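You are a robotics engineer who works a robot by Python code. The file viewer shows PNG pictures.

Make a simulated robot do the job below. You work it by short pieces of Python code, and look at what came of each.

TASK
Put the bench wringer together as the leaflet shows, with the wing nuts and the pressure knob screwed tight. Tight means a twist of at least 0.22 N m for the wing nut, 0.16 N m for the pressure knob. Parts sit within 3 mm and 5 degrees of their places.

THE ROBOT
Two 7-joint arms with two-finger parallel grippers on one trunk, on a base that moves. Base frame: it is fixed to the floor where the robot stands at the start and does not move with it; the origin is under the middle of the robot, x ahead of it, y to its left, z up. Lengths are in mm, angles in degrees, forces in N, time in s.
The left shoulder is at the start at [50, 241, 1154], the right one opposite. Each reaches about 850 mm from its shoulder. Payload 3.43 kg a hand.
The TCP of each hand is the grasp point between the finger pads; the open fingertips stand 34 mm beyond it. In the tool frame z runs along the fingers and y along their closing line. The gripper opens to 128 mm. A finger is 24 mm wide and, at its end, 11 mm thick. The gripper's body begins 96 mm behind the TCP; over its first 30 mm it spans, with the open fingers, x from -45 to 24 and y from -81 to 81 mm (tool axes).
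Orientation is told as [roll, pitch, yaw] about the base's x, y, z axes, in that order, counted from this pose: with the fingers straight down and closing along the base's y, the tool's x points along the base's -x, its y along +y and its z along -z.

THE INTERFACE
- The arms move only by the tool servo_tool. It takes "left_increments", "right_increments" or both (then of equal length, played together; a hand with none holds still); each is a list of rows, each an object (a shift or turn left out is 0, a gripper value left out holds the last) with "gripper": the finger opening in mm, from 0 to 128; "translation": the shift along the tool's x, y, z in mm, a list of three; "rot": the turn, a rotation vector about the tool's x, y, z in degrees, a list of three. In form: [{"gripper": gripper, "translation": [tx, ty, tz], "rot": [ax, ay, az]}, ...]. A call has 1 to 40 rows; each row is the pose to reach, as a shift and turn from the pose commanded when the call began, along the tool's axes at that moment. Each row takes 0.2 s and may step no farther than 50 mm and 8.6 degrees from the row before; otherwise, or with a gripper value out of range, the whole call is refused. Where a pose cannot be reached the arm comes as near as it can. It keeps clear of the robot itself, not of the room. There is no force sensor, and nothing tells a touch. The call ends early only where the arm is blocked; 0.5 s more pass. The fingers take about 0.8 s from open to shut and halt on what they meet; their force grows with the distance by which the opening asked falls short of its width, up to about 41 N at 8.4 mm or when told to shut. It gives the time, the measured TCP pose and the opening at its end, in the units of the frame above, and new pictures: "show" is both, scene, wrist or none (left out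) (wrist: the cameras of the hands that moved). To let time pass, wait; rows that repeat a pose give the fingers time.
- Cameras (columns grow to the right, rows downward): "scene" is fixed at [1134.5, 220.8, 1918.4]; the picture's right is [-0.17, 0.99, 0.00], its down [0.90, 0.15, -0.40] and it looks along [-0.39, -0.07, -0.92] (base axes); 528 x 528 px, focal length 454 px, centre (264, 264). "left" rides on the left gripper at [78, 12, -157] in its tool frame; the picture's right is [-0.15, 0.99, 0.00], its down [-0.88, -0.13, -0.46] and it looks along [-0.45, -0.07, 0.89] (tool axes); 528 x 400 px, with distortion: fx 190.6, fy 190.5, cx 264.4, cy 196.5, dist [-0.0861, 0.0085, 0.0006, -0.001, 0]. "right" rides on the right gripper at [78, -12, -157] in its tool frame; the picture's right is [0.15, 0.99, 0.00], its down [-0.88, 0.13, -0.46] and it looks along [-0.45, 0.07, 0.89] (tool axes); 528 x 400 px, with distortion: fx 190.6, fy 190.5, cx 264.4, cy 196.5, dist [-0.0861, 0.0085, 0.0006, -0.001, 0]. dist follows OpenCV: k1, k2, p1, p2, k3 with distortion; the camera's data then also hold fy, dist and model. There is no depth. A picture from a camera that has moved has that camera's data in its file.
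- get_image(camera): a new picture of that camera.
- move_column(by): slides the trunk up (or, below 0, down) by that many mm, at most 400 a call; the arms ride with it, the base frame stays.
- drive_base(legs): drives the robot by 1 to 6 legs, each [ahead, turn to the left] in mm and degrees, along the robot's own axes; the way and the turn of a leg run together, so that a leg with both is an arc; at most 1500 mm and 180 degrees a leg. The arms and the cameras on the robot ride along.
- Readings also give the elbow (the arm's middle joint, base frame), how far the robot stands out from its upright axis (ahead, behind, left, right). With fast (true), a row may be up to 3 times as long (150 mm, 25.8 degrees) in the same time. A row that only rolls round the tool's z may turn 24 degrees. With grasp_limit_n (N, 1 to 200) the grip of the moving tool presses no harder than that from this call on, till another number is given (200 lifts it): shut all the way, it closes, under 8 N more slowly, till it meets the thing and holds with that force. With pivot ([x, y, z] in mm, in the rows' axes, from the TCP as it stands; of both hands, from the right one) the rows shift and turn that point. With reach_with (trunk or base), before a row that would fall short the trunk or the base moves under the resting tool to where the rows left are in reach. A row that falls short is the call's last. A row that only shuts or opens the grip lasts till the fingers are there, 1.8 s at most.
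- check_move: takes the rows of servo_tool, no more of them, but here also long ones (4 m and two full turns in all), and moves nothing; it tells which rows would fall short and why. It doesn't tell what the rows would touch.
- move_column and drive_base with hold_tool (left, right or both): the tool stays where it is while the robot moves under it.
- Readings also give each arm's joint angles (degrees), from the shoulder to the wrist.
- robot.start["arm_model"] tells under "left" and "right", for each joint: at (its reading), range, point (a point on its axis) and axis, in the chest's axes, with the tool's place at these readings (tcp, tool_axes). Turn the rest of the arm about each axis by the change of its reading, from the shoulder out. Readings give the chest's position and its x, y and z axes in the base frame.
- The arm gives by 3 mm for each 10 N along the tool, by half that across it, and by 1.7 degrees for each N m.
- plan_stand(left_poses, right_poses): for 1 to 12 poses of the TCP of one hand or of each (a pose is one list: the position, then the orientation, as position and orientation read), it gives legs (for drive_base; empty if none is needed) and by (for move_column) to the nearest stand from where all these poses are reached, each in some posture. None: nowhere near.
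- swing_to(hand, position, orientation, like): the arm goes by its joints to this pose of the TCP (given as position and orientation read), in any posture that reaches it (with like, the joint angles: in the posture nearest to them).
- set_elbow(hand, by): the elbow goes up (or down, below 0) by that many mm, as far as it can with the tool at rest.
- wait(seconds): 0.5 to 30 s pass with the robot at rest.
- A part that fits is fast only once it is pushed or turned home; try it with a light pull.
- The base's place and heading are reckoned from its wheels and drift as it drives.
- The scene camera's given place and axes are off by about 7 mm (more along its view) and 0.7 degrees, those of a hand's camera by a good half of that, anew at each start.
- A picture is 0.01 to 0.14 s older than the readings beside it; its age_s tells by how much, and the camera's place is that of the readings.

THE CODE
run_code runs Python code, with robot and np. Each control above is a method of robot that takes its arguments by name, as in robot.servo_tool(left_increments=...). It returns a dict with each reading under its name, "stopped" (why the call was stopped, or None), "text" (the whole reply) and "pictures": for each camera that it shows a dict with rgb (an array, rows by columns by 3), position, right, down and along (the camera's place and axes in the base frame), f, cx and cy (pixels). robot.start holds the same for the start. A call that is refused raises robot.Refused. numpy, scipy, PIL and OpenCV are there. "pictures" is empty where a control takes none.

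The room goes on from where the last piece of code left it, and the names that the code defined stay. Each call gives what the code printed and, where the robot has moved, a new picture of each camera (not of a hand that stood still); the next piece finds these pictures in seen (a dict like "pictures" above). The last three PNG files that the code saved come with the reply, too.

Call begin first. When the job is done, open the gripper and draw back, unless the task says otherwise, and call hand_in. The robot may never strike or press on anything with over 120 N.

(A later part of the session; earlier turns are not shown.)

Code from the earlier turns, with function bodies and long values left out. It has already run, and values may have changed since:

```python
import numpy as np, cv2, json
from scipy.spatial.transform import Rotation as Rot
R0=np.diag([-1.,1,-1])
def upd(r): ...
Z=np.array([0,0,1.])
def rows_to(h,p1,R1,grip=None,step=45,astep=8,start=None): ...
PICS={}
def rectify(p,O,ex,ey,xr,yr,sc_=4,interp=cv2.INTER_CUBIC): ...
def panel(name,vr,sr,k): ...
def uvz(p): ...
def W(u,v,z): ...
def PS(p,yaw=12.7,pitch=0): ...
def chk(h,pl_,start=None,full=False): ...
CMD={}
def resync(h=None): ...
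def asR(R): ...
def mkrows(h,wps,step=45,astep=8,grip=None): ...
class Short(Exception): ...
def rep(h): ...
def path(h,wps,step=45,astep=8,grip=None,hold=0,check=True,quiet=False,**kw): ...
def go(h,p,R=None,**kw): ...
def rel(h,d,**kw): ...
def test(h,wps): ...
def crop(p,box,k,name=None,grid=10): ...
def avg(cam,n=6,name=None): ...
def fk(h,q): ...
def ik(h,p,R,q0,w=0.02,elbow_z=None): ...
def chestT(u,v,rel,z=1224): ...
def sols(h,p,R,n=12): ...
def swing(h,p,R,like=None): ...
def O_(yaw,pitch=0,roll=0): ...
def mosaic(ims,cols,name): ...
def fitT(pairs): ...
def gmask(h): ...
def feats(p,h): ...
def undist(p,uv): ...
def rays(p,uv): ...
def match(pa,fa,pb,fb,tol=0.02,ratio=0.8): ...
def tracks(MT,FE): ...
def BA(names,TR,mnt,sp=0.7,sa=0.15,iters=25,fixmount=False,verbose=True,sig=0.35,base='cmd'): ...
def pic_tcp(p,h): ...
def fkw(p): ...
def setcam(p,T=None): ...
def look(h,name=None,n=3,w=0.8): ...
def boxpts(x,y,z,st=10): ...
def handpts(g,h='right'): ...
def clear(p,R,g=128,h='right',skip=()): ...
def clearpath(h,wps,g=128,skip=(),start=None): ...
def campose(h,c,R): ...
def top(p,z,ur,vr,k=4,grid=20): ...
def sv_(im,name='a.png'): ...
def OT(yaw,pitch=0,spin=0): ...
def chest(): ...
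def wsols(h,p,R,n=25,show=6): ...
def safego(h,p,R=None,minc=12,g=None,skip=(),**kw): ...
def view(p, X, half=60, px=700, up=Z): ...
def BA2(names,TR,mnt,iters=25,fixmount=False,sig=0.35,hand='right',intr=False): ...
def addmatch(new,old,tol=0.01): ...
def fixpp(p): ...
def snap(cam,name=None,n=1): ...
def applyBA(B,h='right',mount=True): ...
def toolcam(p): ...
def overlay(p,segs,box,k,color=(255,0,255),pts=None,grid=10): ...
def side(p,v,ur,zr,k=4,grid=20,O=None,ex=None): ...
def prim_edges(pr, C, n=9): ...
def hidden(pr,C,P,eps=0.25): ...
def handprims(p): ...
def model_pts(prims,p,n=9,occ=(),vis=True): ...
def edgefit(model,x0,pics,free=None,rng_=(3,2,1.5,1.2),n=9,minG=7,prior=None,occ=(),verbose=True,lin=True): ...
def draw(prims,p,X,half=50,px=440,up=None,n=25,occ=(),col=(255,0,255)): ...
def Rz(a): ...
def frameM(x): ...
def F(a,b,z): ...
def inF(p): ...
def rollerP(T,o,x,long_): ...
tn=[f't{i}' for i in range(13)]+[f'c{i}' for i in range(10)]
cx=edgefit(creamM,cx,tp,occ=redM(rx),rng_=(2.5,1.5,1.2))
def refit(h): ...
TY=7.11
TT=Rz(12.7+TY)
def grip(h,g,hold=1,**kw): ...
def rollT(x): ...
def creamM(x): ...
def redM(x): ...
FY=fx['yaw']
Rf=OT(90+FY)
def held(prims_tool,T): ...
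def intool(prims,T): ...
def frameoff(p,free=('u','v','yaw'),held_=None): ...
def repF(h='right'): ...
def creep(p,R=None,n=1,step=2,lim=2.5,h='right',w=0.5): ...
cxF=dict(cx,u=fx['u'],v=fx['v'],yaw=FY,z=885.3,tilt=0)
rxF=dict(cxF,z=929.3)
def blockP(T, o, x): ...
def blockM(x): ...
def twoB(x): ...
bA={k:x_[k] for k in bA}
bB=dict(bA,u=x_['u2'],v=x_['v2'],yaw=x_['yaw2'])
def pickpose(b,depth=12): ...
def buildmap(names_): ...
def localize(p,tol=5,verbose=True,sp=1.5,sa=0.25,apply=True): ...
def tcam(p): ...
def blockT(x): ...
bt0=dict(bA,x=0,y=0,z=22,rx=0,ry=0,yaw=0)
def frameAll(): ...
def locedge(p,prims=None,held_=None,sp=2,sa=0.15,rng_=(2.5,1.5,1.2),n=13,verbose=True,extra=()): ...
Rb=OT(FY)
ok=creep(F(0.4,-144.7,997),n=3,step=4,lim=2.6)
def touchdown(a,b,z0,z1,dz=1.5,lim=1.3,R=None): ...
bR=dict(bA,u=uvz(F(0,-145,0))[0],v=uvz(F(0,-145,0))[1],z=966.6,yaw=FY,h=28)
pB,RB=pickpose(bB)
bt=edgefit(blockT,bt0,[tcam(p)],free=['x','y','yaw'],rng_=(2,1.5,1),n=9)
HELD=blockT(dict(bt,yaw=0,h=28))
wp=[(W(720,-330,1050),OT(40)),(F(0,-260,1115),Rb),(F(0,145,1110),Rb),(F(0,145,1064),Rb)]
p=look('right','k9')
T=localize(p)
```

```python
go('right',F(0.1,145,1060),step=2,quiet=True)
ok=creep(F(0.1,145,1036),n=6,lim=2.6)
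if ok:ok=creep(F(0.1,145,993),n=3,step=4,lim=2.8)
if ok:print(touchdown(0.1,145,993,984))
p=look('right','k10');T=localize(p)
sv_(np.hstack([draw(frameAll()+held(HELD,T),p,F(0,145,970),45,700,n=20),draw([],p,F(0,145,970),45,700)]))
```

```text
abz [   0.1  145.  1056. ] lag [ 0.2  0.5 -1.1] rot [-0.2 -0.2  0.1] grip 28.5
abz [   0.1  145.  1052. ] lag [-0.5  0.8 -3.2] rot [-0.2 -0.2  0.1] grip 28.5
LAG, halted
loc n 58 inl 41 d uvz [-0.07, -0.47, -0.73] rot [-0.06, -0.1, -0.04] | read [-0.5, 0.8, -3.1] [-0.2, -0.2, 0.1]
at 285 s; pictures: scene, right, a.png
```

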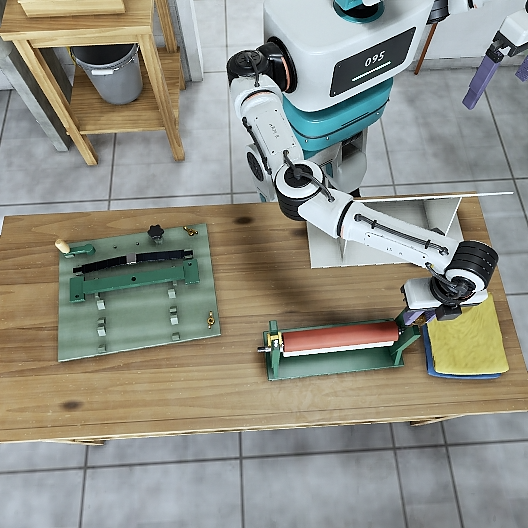

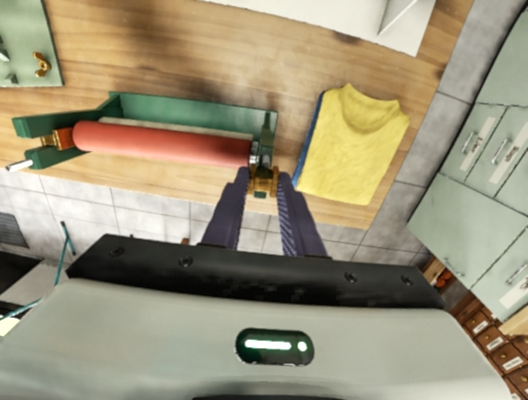

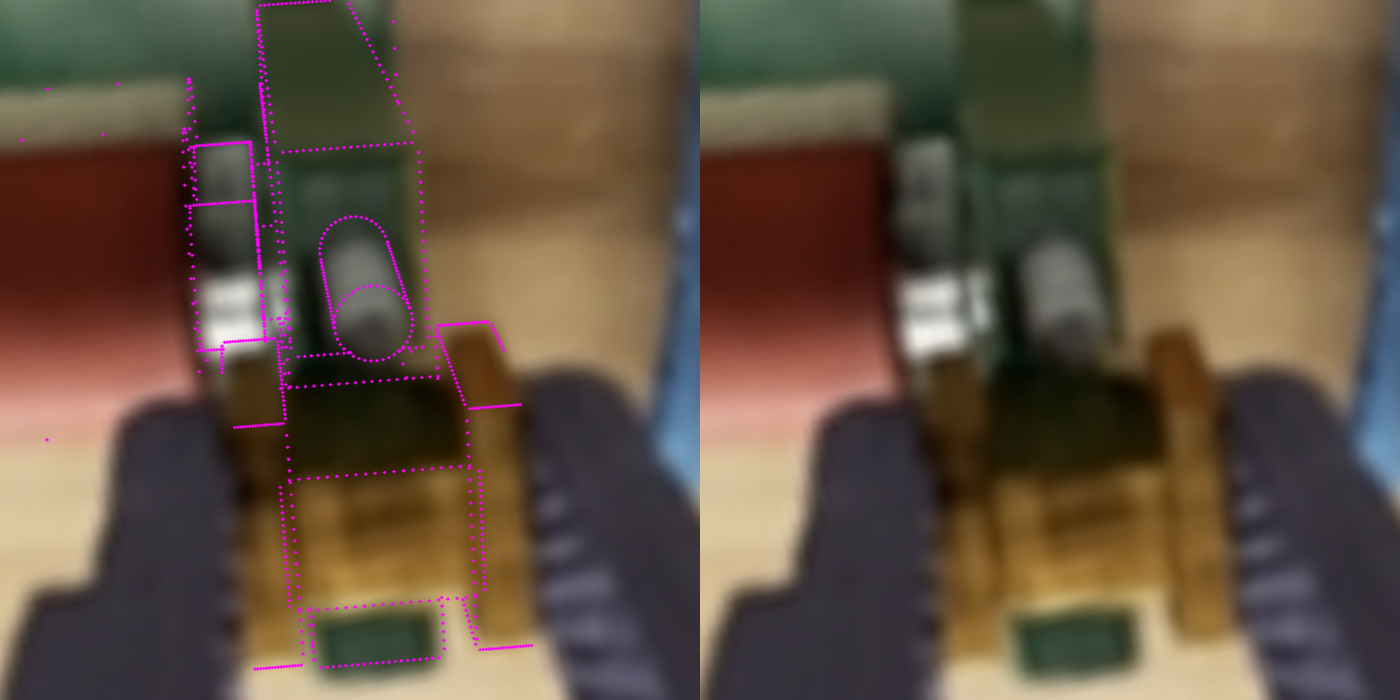

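```python
def creep(p,R=None,n=1,step=2,lim=1.5,h='right',w=0.5):
    p0=CMD[h][0].copy()
    for i in range(1,n+1):
        go(h,p0+(np.array(p)-p0)*i/n,R,step=step,quiet=True);upd(robot.wait(seconds=w));l=repF(h)
        if l[2]>lim or np.abs(l[:2]).max()>3.2:print('LAG, halted');return False
    return True
ok=creep(F(0.1,144.8,1036),n=4)
if ok:ok=creep(F(0.1,144.8,993),n=3,step=4)
if ok:print(touchdown(0.1,144.8,993,984,lim=1.0))
p=look('right','k10');T=localize(p)
sv_(np.hstack([draw(frameAll()+held(HELD,T),p,F(0,145,970),45,700,n=20),draw([],p,F(0,145,970),45,700)]))
```

```text
abz [   0.1  145.  1048. ] lag [ 1.5  0.  -1.1] rot [-0.2 -0.2  0.1] grip 28.5
abz [   0.1  144.9 1044. ] lag [-0.4 -1.  -1.3] rot [-0.2 -0.2  0.1] grip 28.5
abz [   0.1  144.9 1040. ] lag [ 0.5 -0.6 -1.9] rot [-0.2 -0.1  0.1] grip 28.5
abz [   0.1  144.8 1036. ] lag [ 2.  -0.  -1.2] rot [-0.2 -0.2  0.1] grip 28.5
abz [   0.1  144.8 1021.7] lag [-0.6 -0.7 -2. ] rot [-0.2 -0.1  0.1] grip 28.5
abz [   0.1  144.8 1007.3] lag [-0.5 -1.6 -0.4] rot [-0.2 -0.2  0.1] grip 28.5
abz [  0.1 144.8 993. ] lag [-0.7 -0.2 -1.3] rot [-0.2 -0.2  0.1] grip 28.5
abz [  0.1 144.8 991.5] lag [ 0.1  0.  -0.4] rot [-0.1 -0.2  0.1] grip 28.5
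abz [  0.1 144.8 990. ] lag [ 0.4  0.2 -1.3] rot [-0.1 -0.1  0.1] grip 28.5
abz [  0.1 144.8 988.5] lag [0.5 0.3 0. ] rot [-0.2 -0.2  0.1] grip 28.5
abz [  0.1 144.8 987. ] lag [0.4 0.3 1.5] rot [-0.2 -0.3  0.1] grip 28.5
987.0
loc n 50 inl 35 d uvz [-0.19, 0.59, 1.84] rot [-0.21, -0.25, -0.04] | read [0.3, 0.3, 1.5] [-0.2, -0.3, 0.1]
at 301 s; pictures: scene, right, a.png
```

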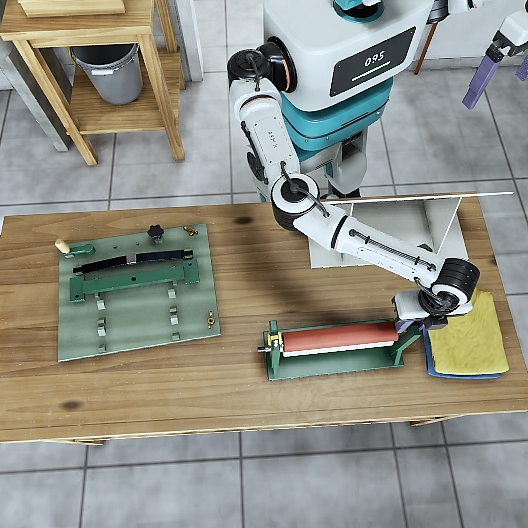

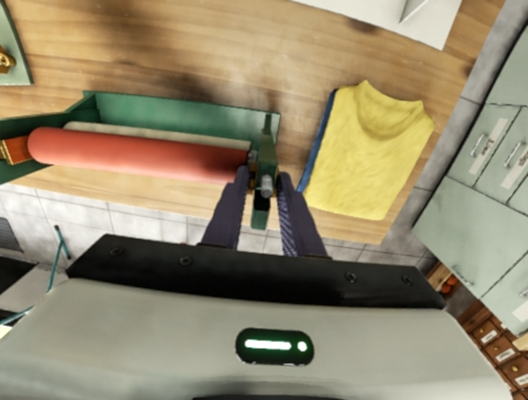

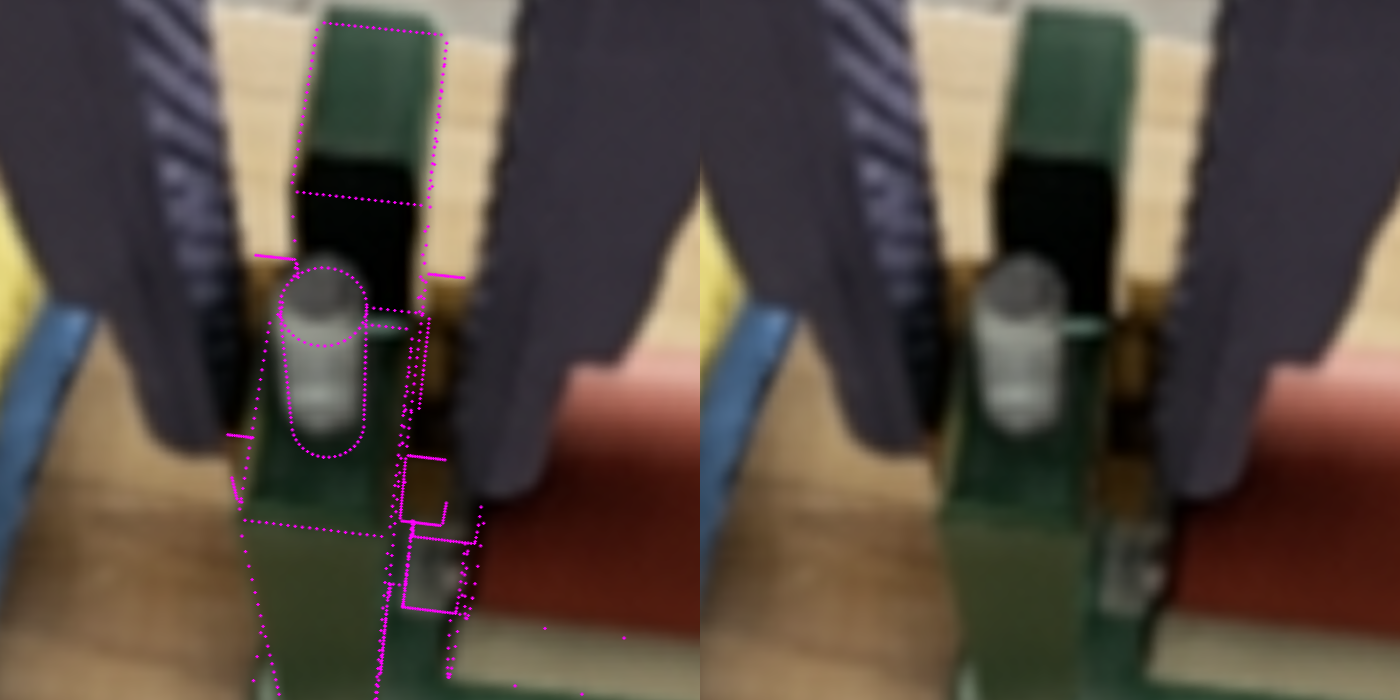

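```python
go('right',F(0.1,144.8,988.5),quiet=True)
grip('right',42)
go('right',F(0.1,144.8,1095),step=20)
p=look('right','k11');localize(p)
bL=dict(bR,u=uvz(F(0,145,0))[0],v=uvz(F(0,145,0))[1]);INFRAME=creamM(cxF)+redM(rxF)+blockM(bR)+blockM(bL);HELD=[]
# tray frame: origin under the cream roller's middle
TO=W(790.25,-333.07,0)
def Tr(a,b,z):return TO+TT@np.array([a,b,z],float)
def inT(p):return TT.T@(np.array(p)-TO)
def gridimg(o,xr,yr,k,grid):
    for x in np.arange(np.ceil(min(xr)/grid)*grid,max(xr),grid):
        X=int(abs(x-xr[0])*k);cv2.line(o,(X,0),(X,8),(255,255,0),1);cv2.putText(o,str(int(x)),(X-12,20),0,0.38,(255,255,0),1)
    for y in np.arange(np.ceil(min(yr)/grid)*grid,max(yr),grid):
        Y=int(abs(y-yr[0])*k);cv2.line(o,(0,Y),(8,Y),(255,255,0),1);cv2.putText(o,str(int(y)),(10,Y+4),0,0.38,(255,255,0),1)
    return o
def planeT(p,z,ar,br,k=4,grid=20,fr=None):
    O_,T_=fr or (TO,TT);return gridimg(rectify(p,O_+z*Z,T_[:,1],T_[:,0],br,ar,k),br,ar,k,grid)
def sideT(p,a,br,zr,k=4,grid=20,fr=None):
    O_,T_=fr or (TO,TT);return gridimg(rectify(p,O_+a*T_[:,0],T_[:,1],Z,br,(zr[1],zr[0]),k),br,(zr[1],zr[0]),k,grid)
mosaic([planeT(PICS[n],832,(-150,-30),(-190,190),4) for n in('t1','c0','t5')],1,'a.png')
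mosaic([sideT(PICS[n],a_,(-190,190),(795,865),4) for n,a_ in(('c5',-138),('c6',-138),('h7',-114),('t1',-114))],1,'b.png')
```

```text
right uvz [906.3 295.5 987.3] ori [-0.2 -0.2 16.3] err [ 0.4  0.6 -1.2] [-0.1 -0.2  0.1] grip 41.9 j [90, 18, -84, 49, 86, -95, 55]
right uvz [ 906.3  294.6 1093.9] ori [-0.2 -0.2 16.3] err [ 0.4 -0.3 -1.1] [-0.1 -0.2  0.1] grip 41.9 j [101, 15, -83, 41, 89, -105, 52]
loc n 53 inl 46 d uvz [-1.0, -1.18, -0.34] rot [-0.1, -0.25, -0.04] | read [0.4, -0.1, -1.2] [-0.2, -0.2, 0.1]
at 305 s; pictures: scene, right, a.png, b.png
```

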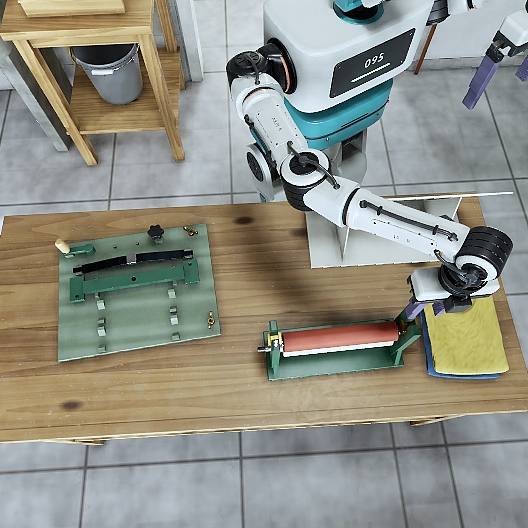

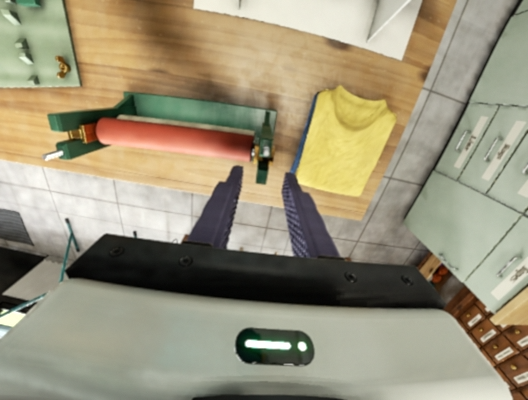

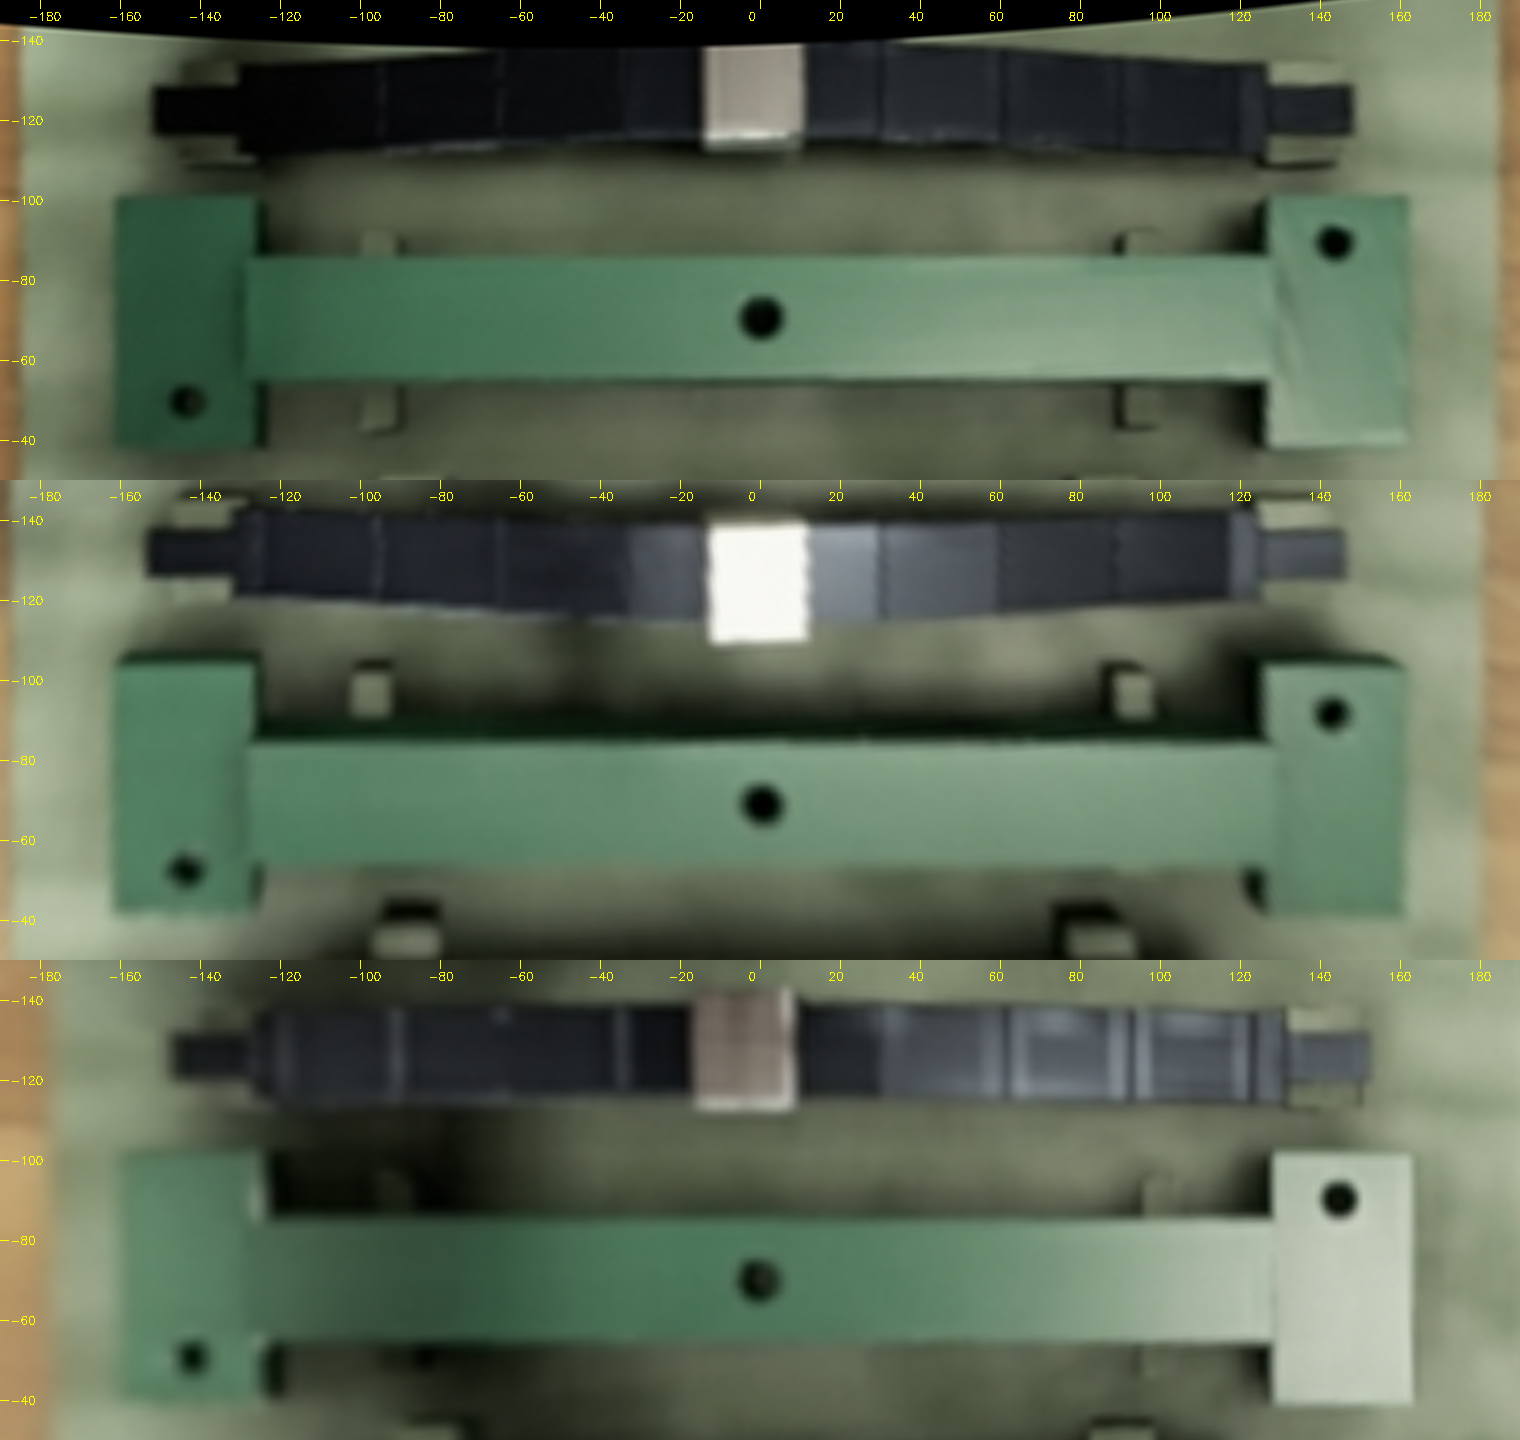

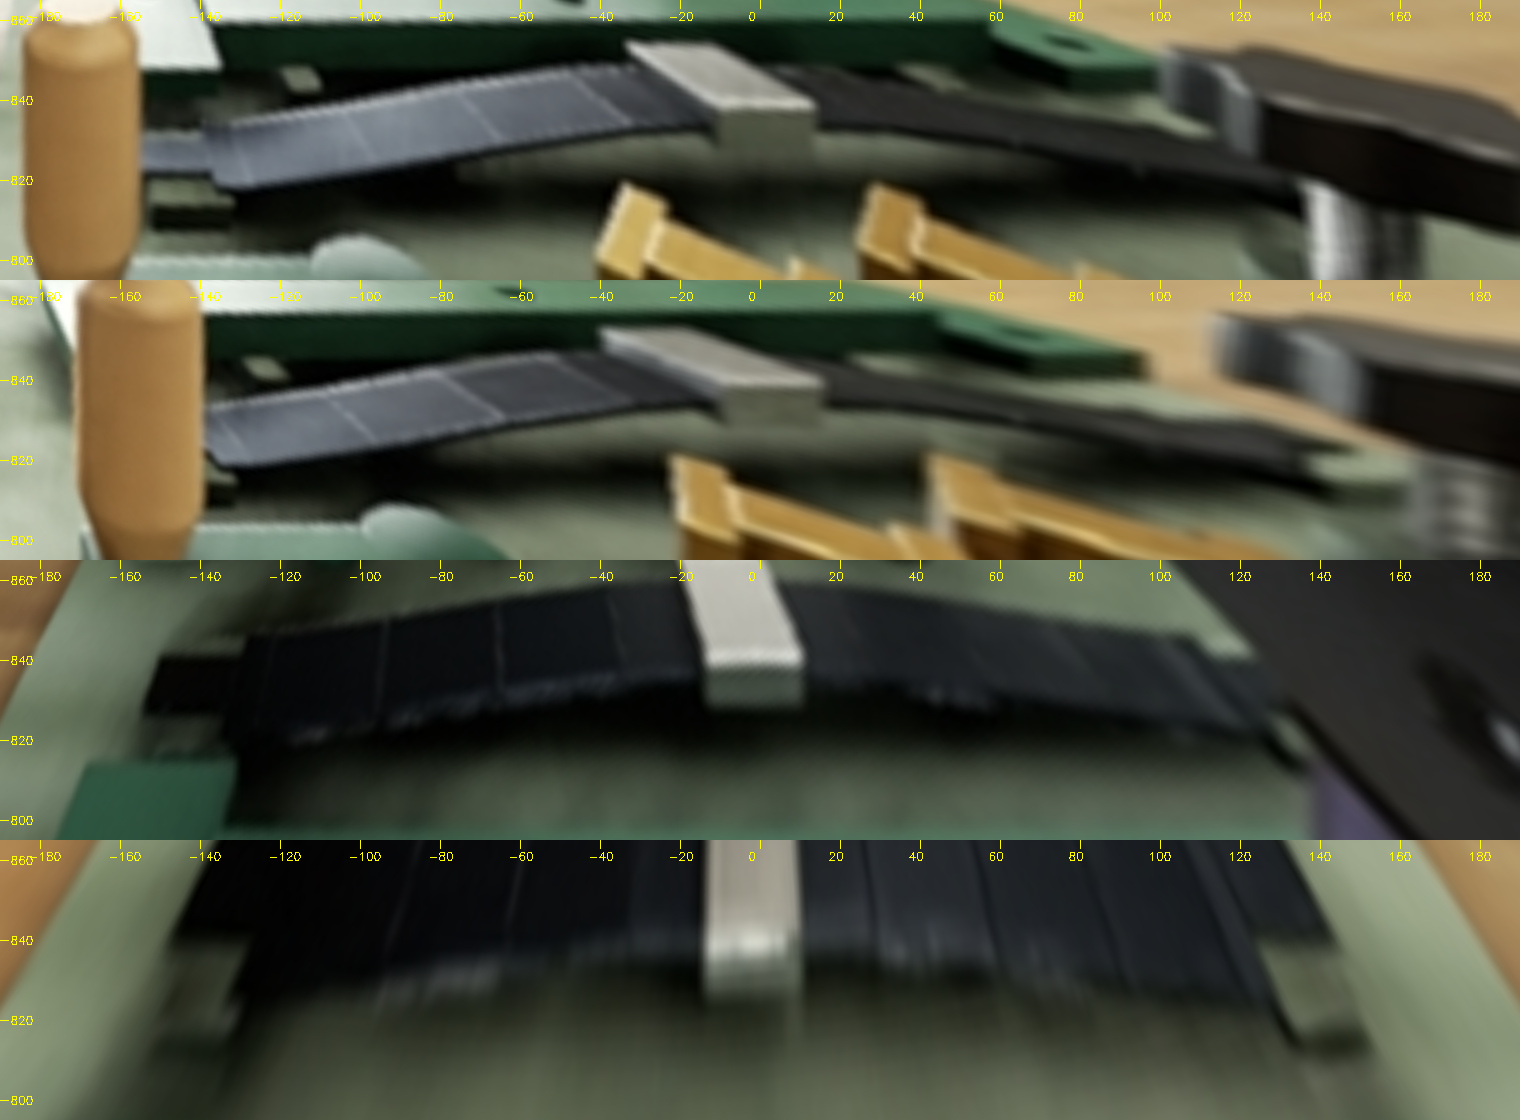

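```python
def springP(T,o,x):
    # o = middle of clamp top
    pr=[('box',T,o,(-x['cw'],-x['cl'],-x['ch']),(x['cw'],x['cl'],0))]
    for s_ in(1,-1):
        lo,hi=sorted((s_*x['L1'],s_*x['L2']))
        pr.append(('box',T,o,(-x['tw'],lo,-x['dz']-2.5),(x['tw'],hi,-x['dz'])))
        lo,hi=sorted((s_*(x['L1']-8),s_*x['L1']))
        pr.append(('box',T,o,(-x['lw'],lo,-x['dz']-2.5),(x['lw'],hi,-x['dz'])))
    return pr
def objT(x):return Rz(12.7+x['yaw'])@Rot.from_euler('xy',[x.get('tilt',0),x.get('roll',0)],degrees=True).as_matrix(),W(x['u'],x['v'],x['z'])
def springM(x):return springP(*objT(x),x)
q=uvz(Tr(-126,-1.5,839))
sx=dict(u=q[0],v=q[1],z=839,yaw=TY,cw=14,cl=12,ch=11,L1=134.5,L2=156.5,tw=6.5,lw=12,dz=19)
pics=[PICS[n] for n in tn+['h0','h1','h7','k0','k7']]
sx=edgefit(springM,sx,pics,rng_=(2,1.5,1.2),n=4)
def barP(T,o,x):
    # o = middle of the beam's top face
    pr=[('box',T,o,(-x['w'],-x['L1'],-x['h']),(x['w'],x['L1'],0)),('cyl',T,o,x['r0'],-0.02,0.02)]
    for s_ in(1,-1):
        lo,hi=sorted((s_*x['L1'],s_*x['L2']))
        pr.append(('box',T,o,(-x['pw'],lo,-x['pb']),(x['pw'],hi,-x['pt'])))
        pr.append(('cyl',T,o+T@[-s_*x['ha'],s_*x['hb'],0],x['r1'],-x['pt']-0.02,-x['pt']+0.02))
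    return pr
def barM(x):return barP(*objT(x),x)
q=uvz(Tr(-70,0,834))
kx=dict(u=q[0],v=q[1],z=834,yaw=TY,w=15,h=20,L1=128,L2=163,pw=32,pt=5,pb=16,ha=20,hb=145,r0=5.3,r1=4.7)
kx=edgefit(barM,kx,pics,rng_=(2.5,1.5,1.2),n=5,occ=creamM(cx))
pr=barM(kx)+springM(sx)
mosaic([draw(pr,PICS[n],Tr(-95,b_,825),55,440,n=14) for n,b_ in(('c5',-130),('c6',130),('c5',0),('h7',-130),('t7',130),('c0',0),('c0',-130),('c9',130))],4,'a.png')
```

```text
n 2932 med 0.29 u=664.01(0.03), v=-350.51(0.03), z=840.58(0.12), yaw=7.03(0.01), cw=13.82(0.06), cl=12.01(0.05), ch=6.07(0.41), L1=134.29(0.06), L2=156.53(0.06), tw=6.29(0.04), lw=11.83(0.06), dz=21.03(0.14)
n 3359 med 0.21 u=720.43(0.02), v=-341.48(0.03), z=834.90(0.09), yaw=7.08(0.02), w=15.10(0.06), h=15.60(0.40), L1=127.64(0.06), L2=163.69(0.08), pw=31.78(0.05), pt=5.90(0.12), pb=15.37(0.27), ha=19.99(0.06), hb=144.81(0.05), r0=4.82(0.03), r1=4.04(0.03)
at 305 s; pictures: a.png
```

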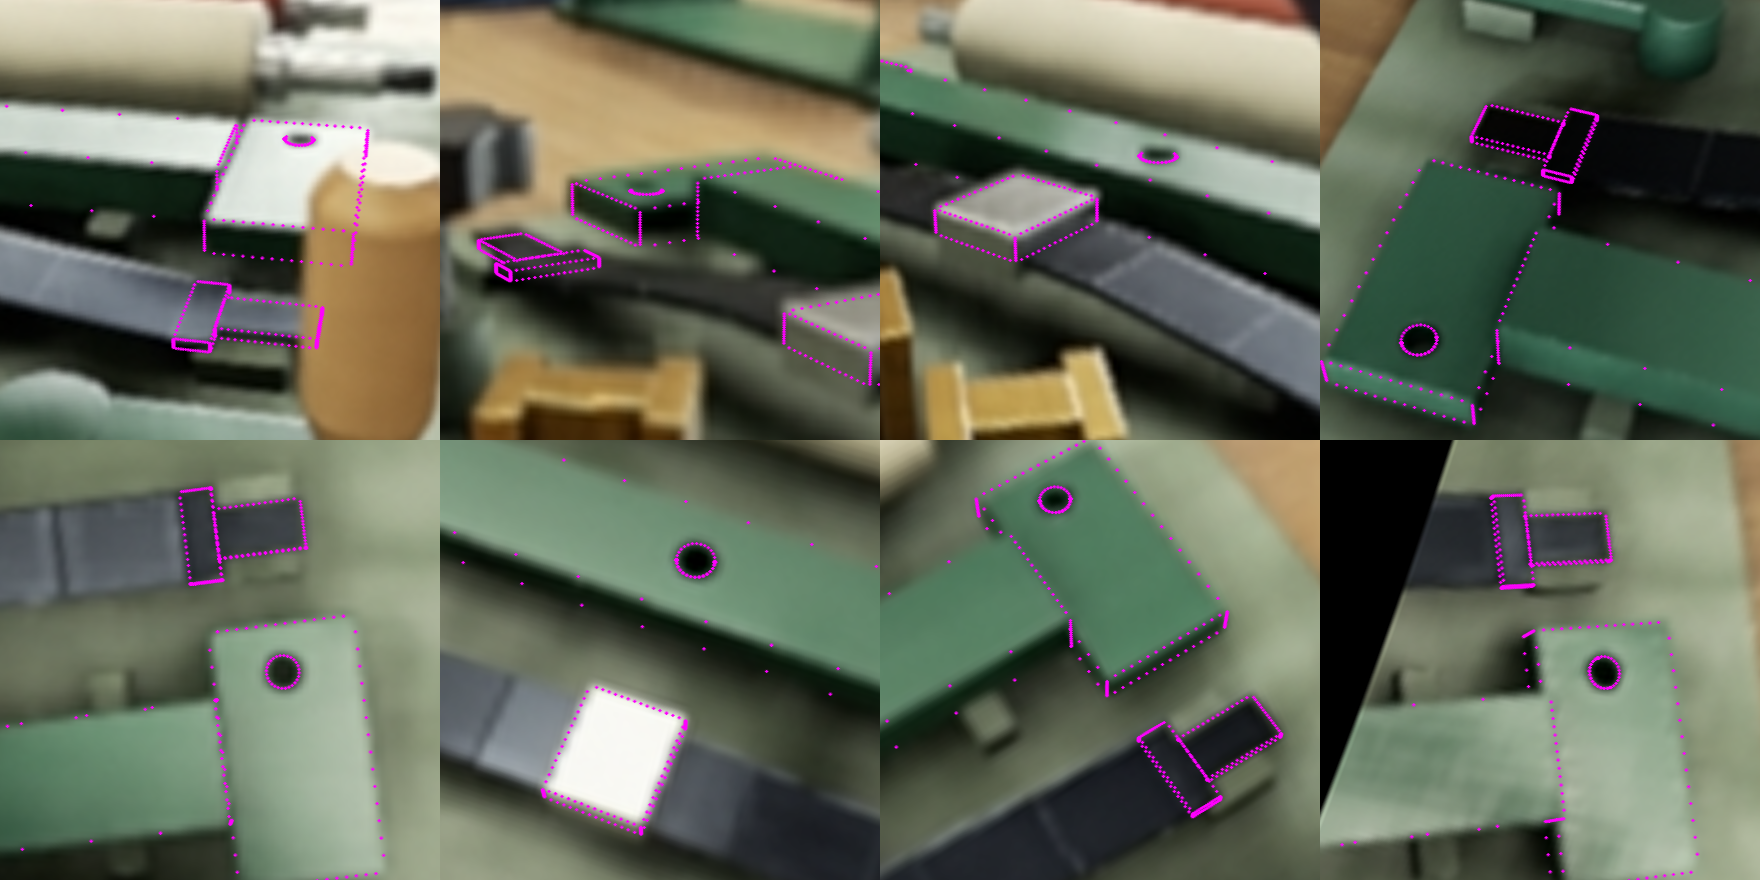

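```python
sx['ch']=11
sc_=W(sx['u'],sx['v'],sx['z']);Rs=OT(90+sx['yaw']);pS=sc_+(34-16)*Z
wp=[(F(-30,0,1110),OT(40)),(W(780,-280,1050),OT(85)),(pS+45*Z,Rs)]
print(clearpath('right',wp,42),test('right',wp+[(pS,Rs)]))
path('right',wp,grip=42)
p=look('right','s0');localize(p)
x_=edgefit(springM,sx,[p],free=['u','v','yaw'],rng_=(2,1.5),n=7);print(sx['u'],sx['v'])
sv_(np.hstack([draw(springM(sx),p,sc_,45,700,n=10),crop(p,(160,0,360,250),2.8)]))
```

```text
[(36, 'frameL'), (31, 'frameR'), (10, 'tray')] every row is in reach
right uvz [ 664.4 -351.1  903.3] ori [  0.    0.  109.6] err [ 0.3 -0.6 -0.3] [ 0.   0.  -0.1] grip 41.9 j [90, 134, -100, 104, 88, -81, -98]
loc n 30 inl 15 d uvz [-0.87, -1.13, 0.59] rot [0.05, -0.04, -0.13] | read [0.5, -0.6, 0.1] [-0.0, 0.1, -0.2]
n 135 med 0.14 u=663.89(0.09), v=-350.44(0.11), yaw=6.97(0.04)
664.0111995446938 -350.5113737421492
at 310 s; pictures: scene, right, a.png
```

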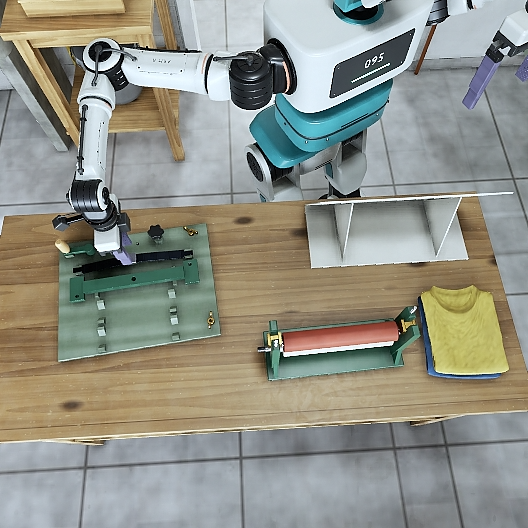

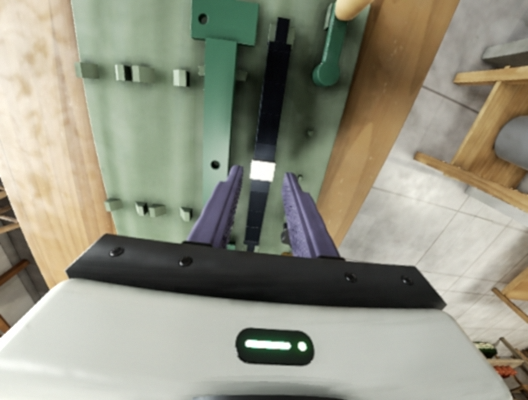

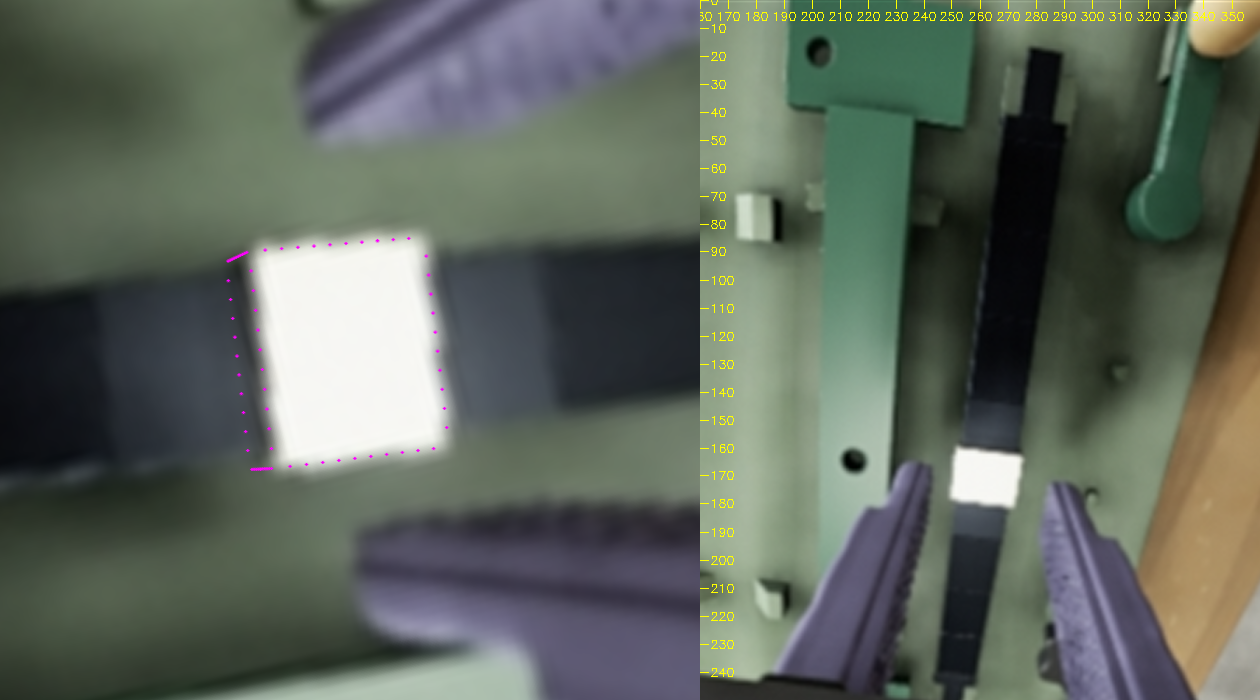

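```python
pS=pS+W(0.3,0.6,0)
go('right',pS,Rs,step=10)
p=look('right','s1');localize(p)
grip('right',0)
rel('right',20*Z,step=5,quiet=True);rel('right',80*Z,step=20,quiet=True)
p=look('right','s2',5)
def inhandT(x):return R0@Rot.from_euler('xyz',[x.get('rx',0),x.get('ry',0),0],degrees=True).as_matrix()@Rz(-90+x['yaw']),np.array([x['x'],x['y'],x['z']])
def springH(x):return springP(*inhandT(x),x)
sh0=dict(sx,x=0,y=0,z=18,yaw=0,ry=0)
sh=edgefit(springH,sh0,[tcam(p)],free=['x','y','yaw','ry'],rng_=(2.5,1.5,1),n=9)
print(springH(sh)[1][1])
up_=np.array([1.,0,0])
sv_(np.hstack([draw(springH(sh),tcam(p),[0,0,25],30,560,n=10,up=up_),draw(springH(sh),tcam(p),[135,0,40],30,560,n=10,up=up_),draw(springH(sh0),tcam(PICS['s1']),[135,0,40],30,560,n=10,up=up_)]))
```

```text
right uvz [ 664.5 -350.1  859.2] ori [  0.    0.  109.5] err [ 0.2 -0.2  0.6] [ 0.   0.  -0.2] grip 41.9 j [92, 132, -108, 102, 85, -74, -97]
loc n 20 inl 8 d uvz [-0.39, 0.33, -0.05] rot [0.03, 0.01, -0.08] | read [0.2, 0.1, 0.6] [0.0, 0.0, -0.2]
right uvz [ 664.4 -349.8  859.2] ori [  0.    0.  109.5] err [0.1 0.1 0.6] [ 0.   0.  -0.2] grip 27.6 j [92, 132, -108, 102, 85, -74, -97]
n 90 med 0.2 x=0.26(0.15), y=0.36(0.93), yaw=0.34(0.39), ry=-0.32(0.19)
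[[-0. -1.  0.]
 [-1.  0.  0.]
 [-0. -0. -1.]]
at 317 s; pictures: scene, right, a.png
```

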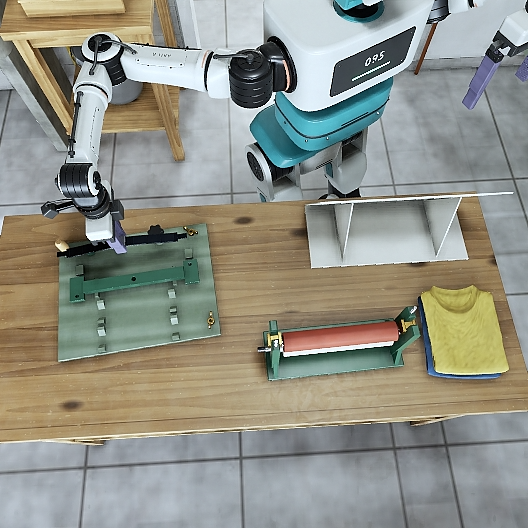

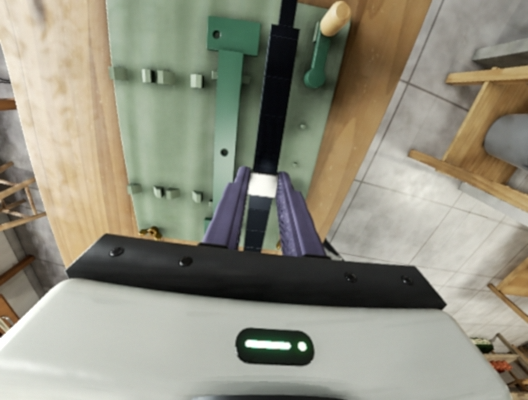

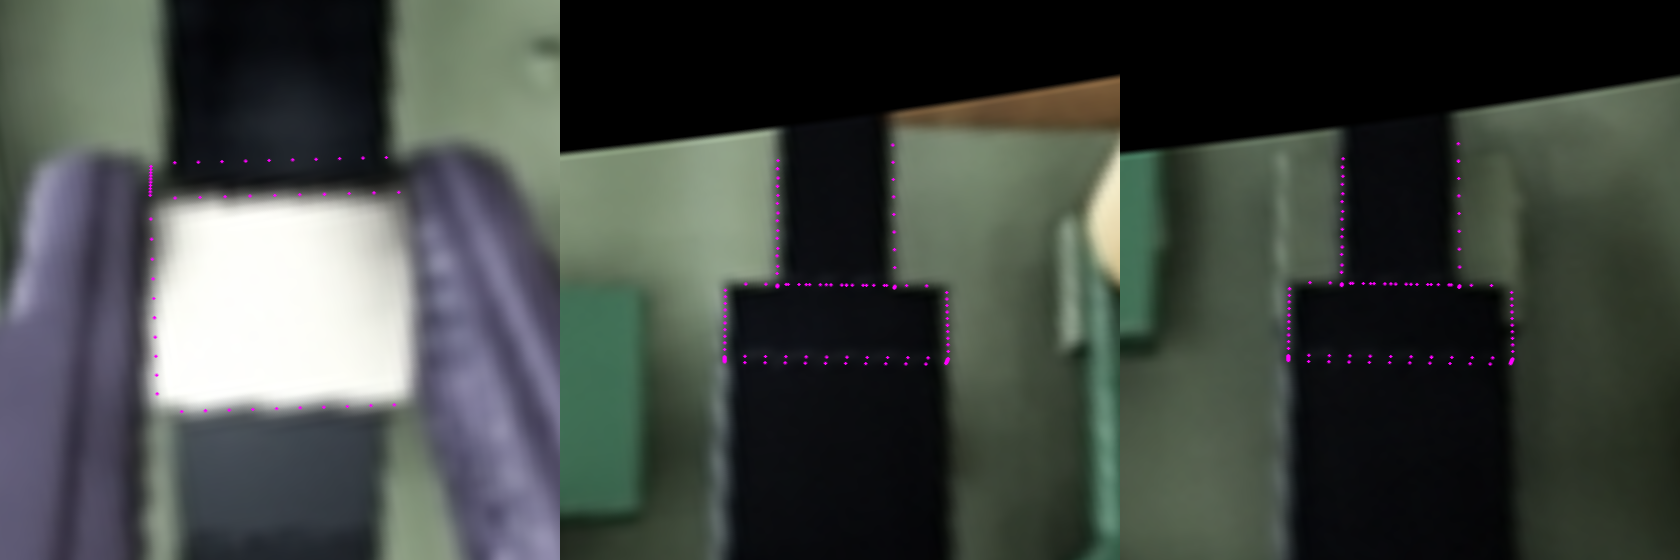

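```python
HELD=springH(dict(sh0,x=0.2))
path('right',[(W(760,-330,1095),Rs),(F(0,-150,1095),OT(95)),(F(0,0,1095),Rf)],step=30)
go('right',F(0.3,0.3,1050),Rf,step=10)
p=look('right','s3');T=locedge(p);T=localize(p)
sv_(np.hstack([draw(frameAll()+held(HELD,T),p,F(0,-135,1005),45,700,n=20),draw([],p,F(0,-135,1005),45,700)]))
crop(snap('scene',n=4),(250,290,440,390),7,'b.png')
```

```text
right uvz [ 914.9  151.5 1094.3] ori [  0.1   0.  106. ] err [ 0.2  1.1 -0.7] [-0.   0.1 -0.2] grip 27.6 j [97, 41, -77, 68, 88, -108, -38]
right uvz [ 914.2  151.5 1048.2] ori [  0.1   0.1 106.1] err [-0.8  0.9 -1.8] [-0.1  0.1 -0.1] grip 27.6 j [92, 43, -77, 71, 87, -104, -37]
true TCP abz [0.28, 0.74, 1049.21] cmd [0.3, 0.3, 1050.0] rot [np.float64(-0.05), np.float64(0.18), np.float64(-0.37)] | read [-0.7, 1.3, 1048.6]
loc n 67 inl 50 d uvz [-0.94, 0.51, -0.4] rot [-0.02, -0.04, -0.14] | read [-1.0, 0.9, -1.4] [-0.1, 0.1, -0.1]
at 325 s; pictures: scene, right, a.png, b.png
```

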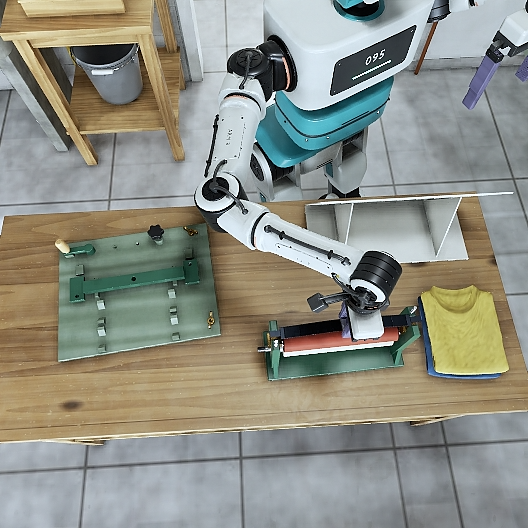

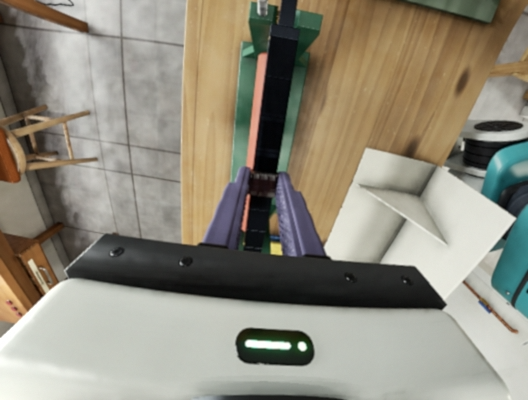

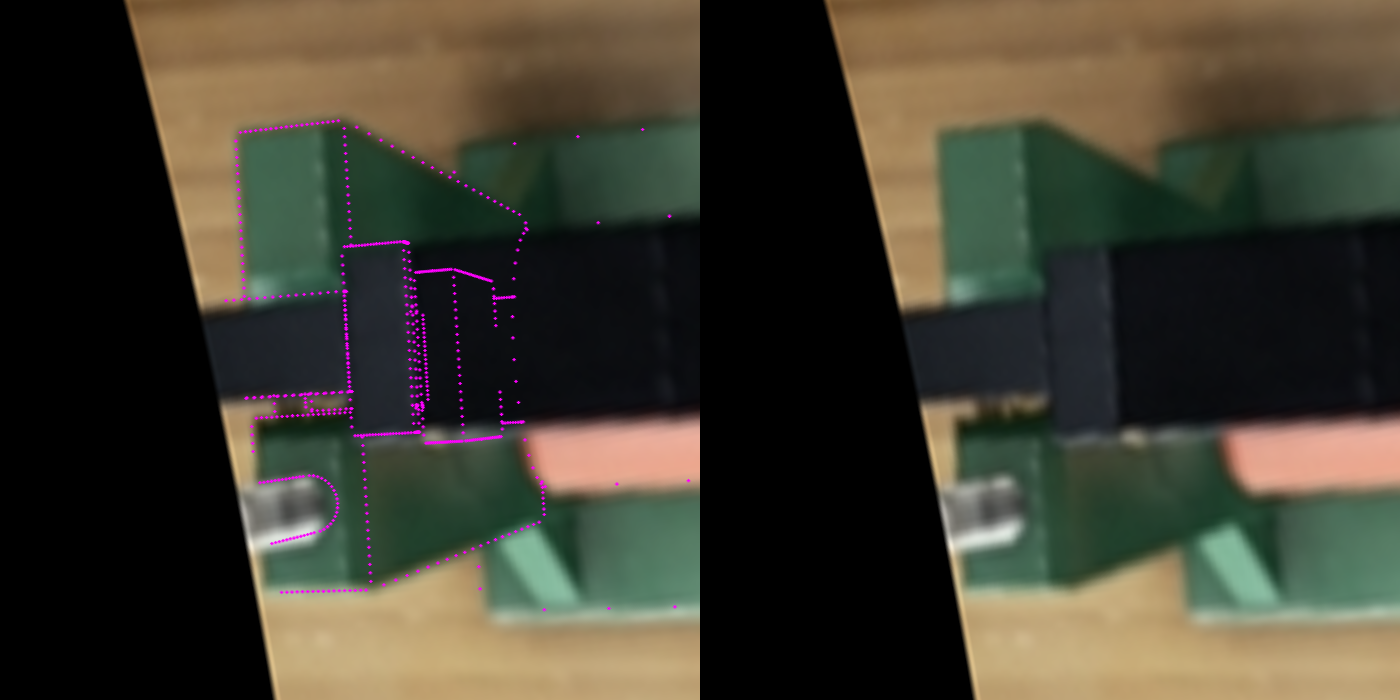

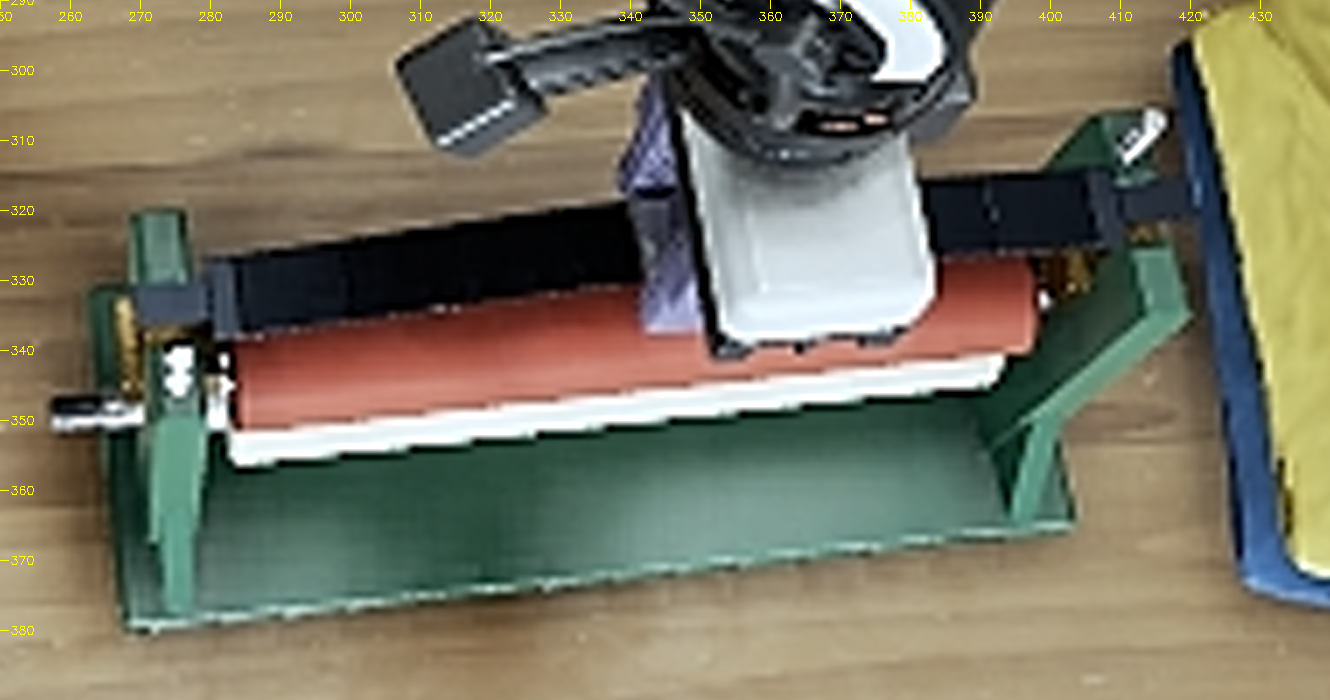

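```python
go('right',F(0.5,0,1045),Rf,step=2,quiet=True)
ok=creep(F(0.5,0,1031),n=4)
p=look('right','s4');T=localize(p)
edgefit(springH,sh0,[tcam(p)],free=['x','yaw','ry'],rng_=(2.5,1.5,1),n=9)
sv_(np.hstack([draw(frameAll()+held(HELD,T),p,F(0,-135,995),45,700,n=20),draw([],p,F(0,-135,995),45,700)]))
crop(snap('scene',n=4),(250,290,440,390),7,'b.png')
```

```text
abz [   0.5   -0.  1041.5] lag [ 0.4  0.3 -1.7] rot [-0.1  0.1 -0.1] grip 27.6
abz [   0.5   -0.  1038. ] lag [ 0.9 -0.2 -2.2] rot [-0.1  0.1 -0.1] grip 27.6
abz [   0.5   -0.  1034.5] lag [ 1.1 -0.2 -1.4] rot [-0.1  0.1 -0.1] grip 27.6
abz [   0.5   -0.  1031. ] lag [-0.6 -0.7 -1. ] rot [-0.1  0.1 -0.1] grip 27.6
loc n 54 inl 40 d uvz [-0.03, -0.64, -0.51] rot [0.07, 0.02, -0.21] | read [-0.5, -0.7, -0.9] [-0.1, 0.1, -0.1]
n 86 med 0.21 x=0.58(0.18), yaw=0.05(0.04), ry=-0.49(0.23)
at 332 s; pictures: scene, right, a.png, b.png
```

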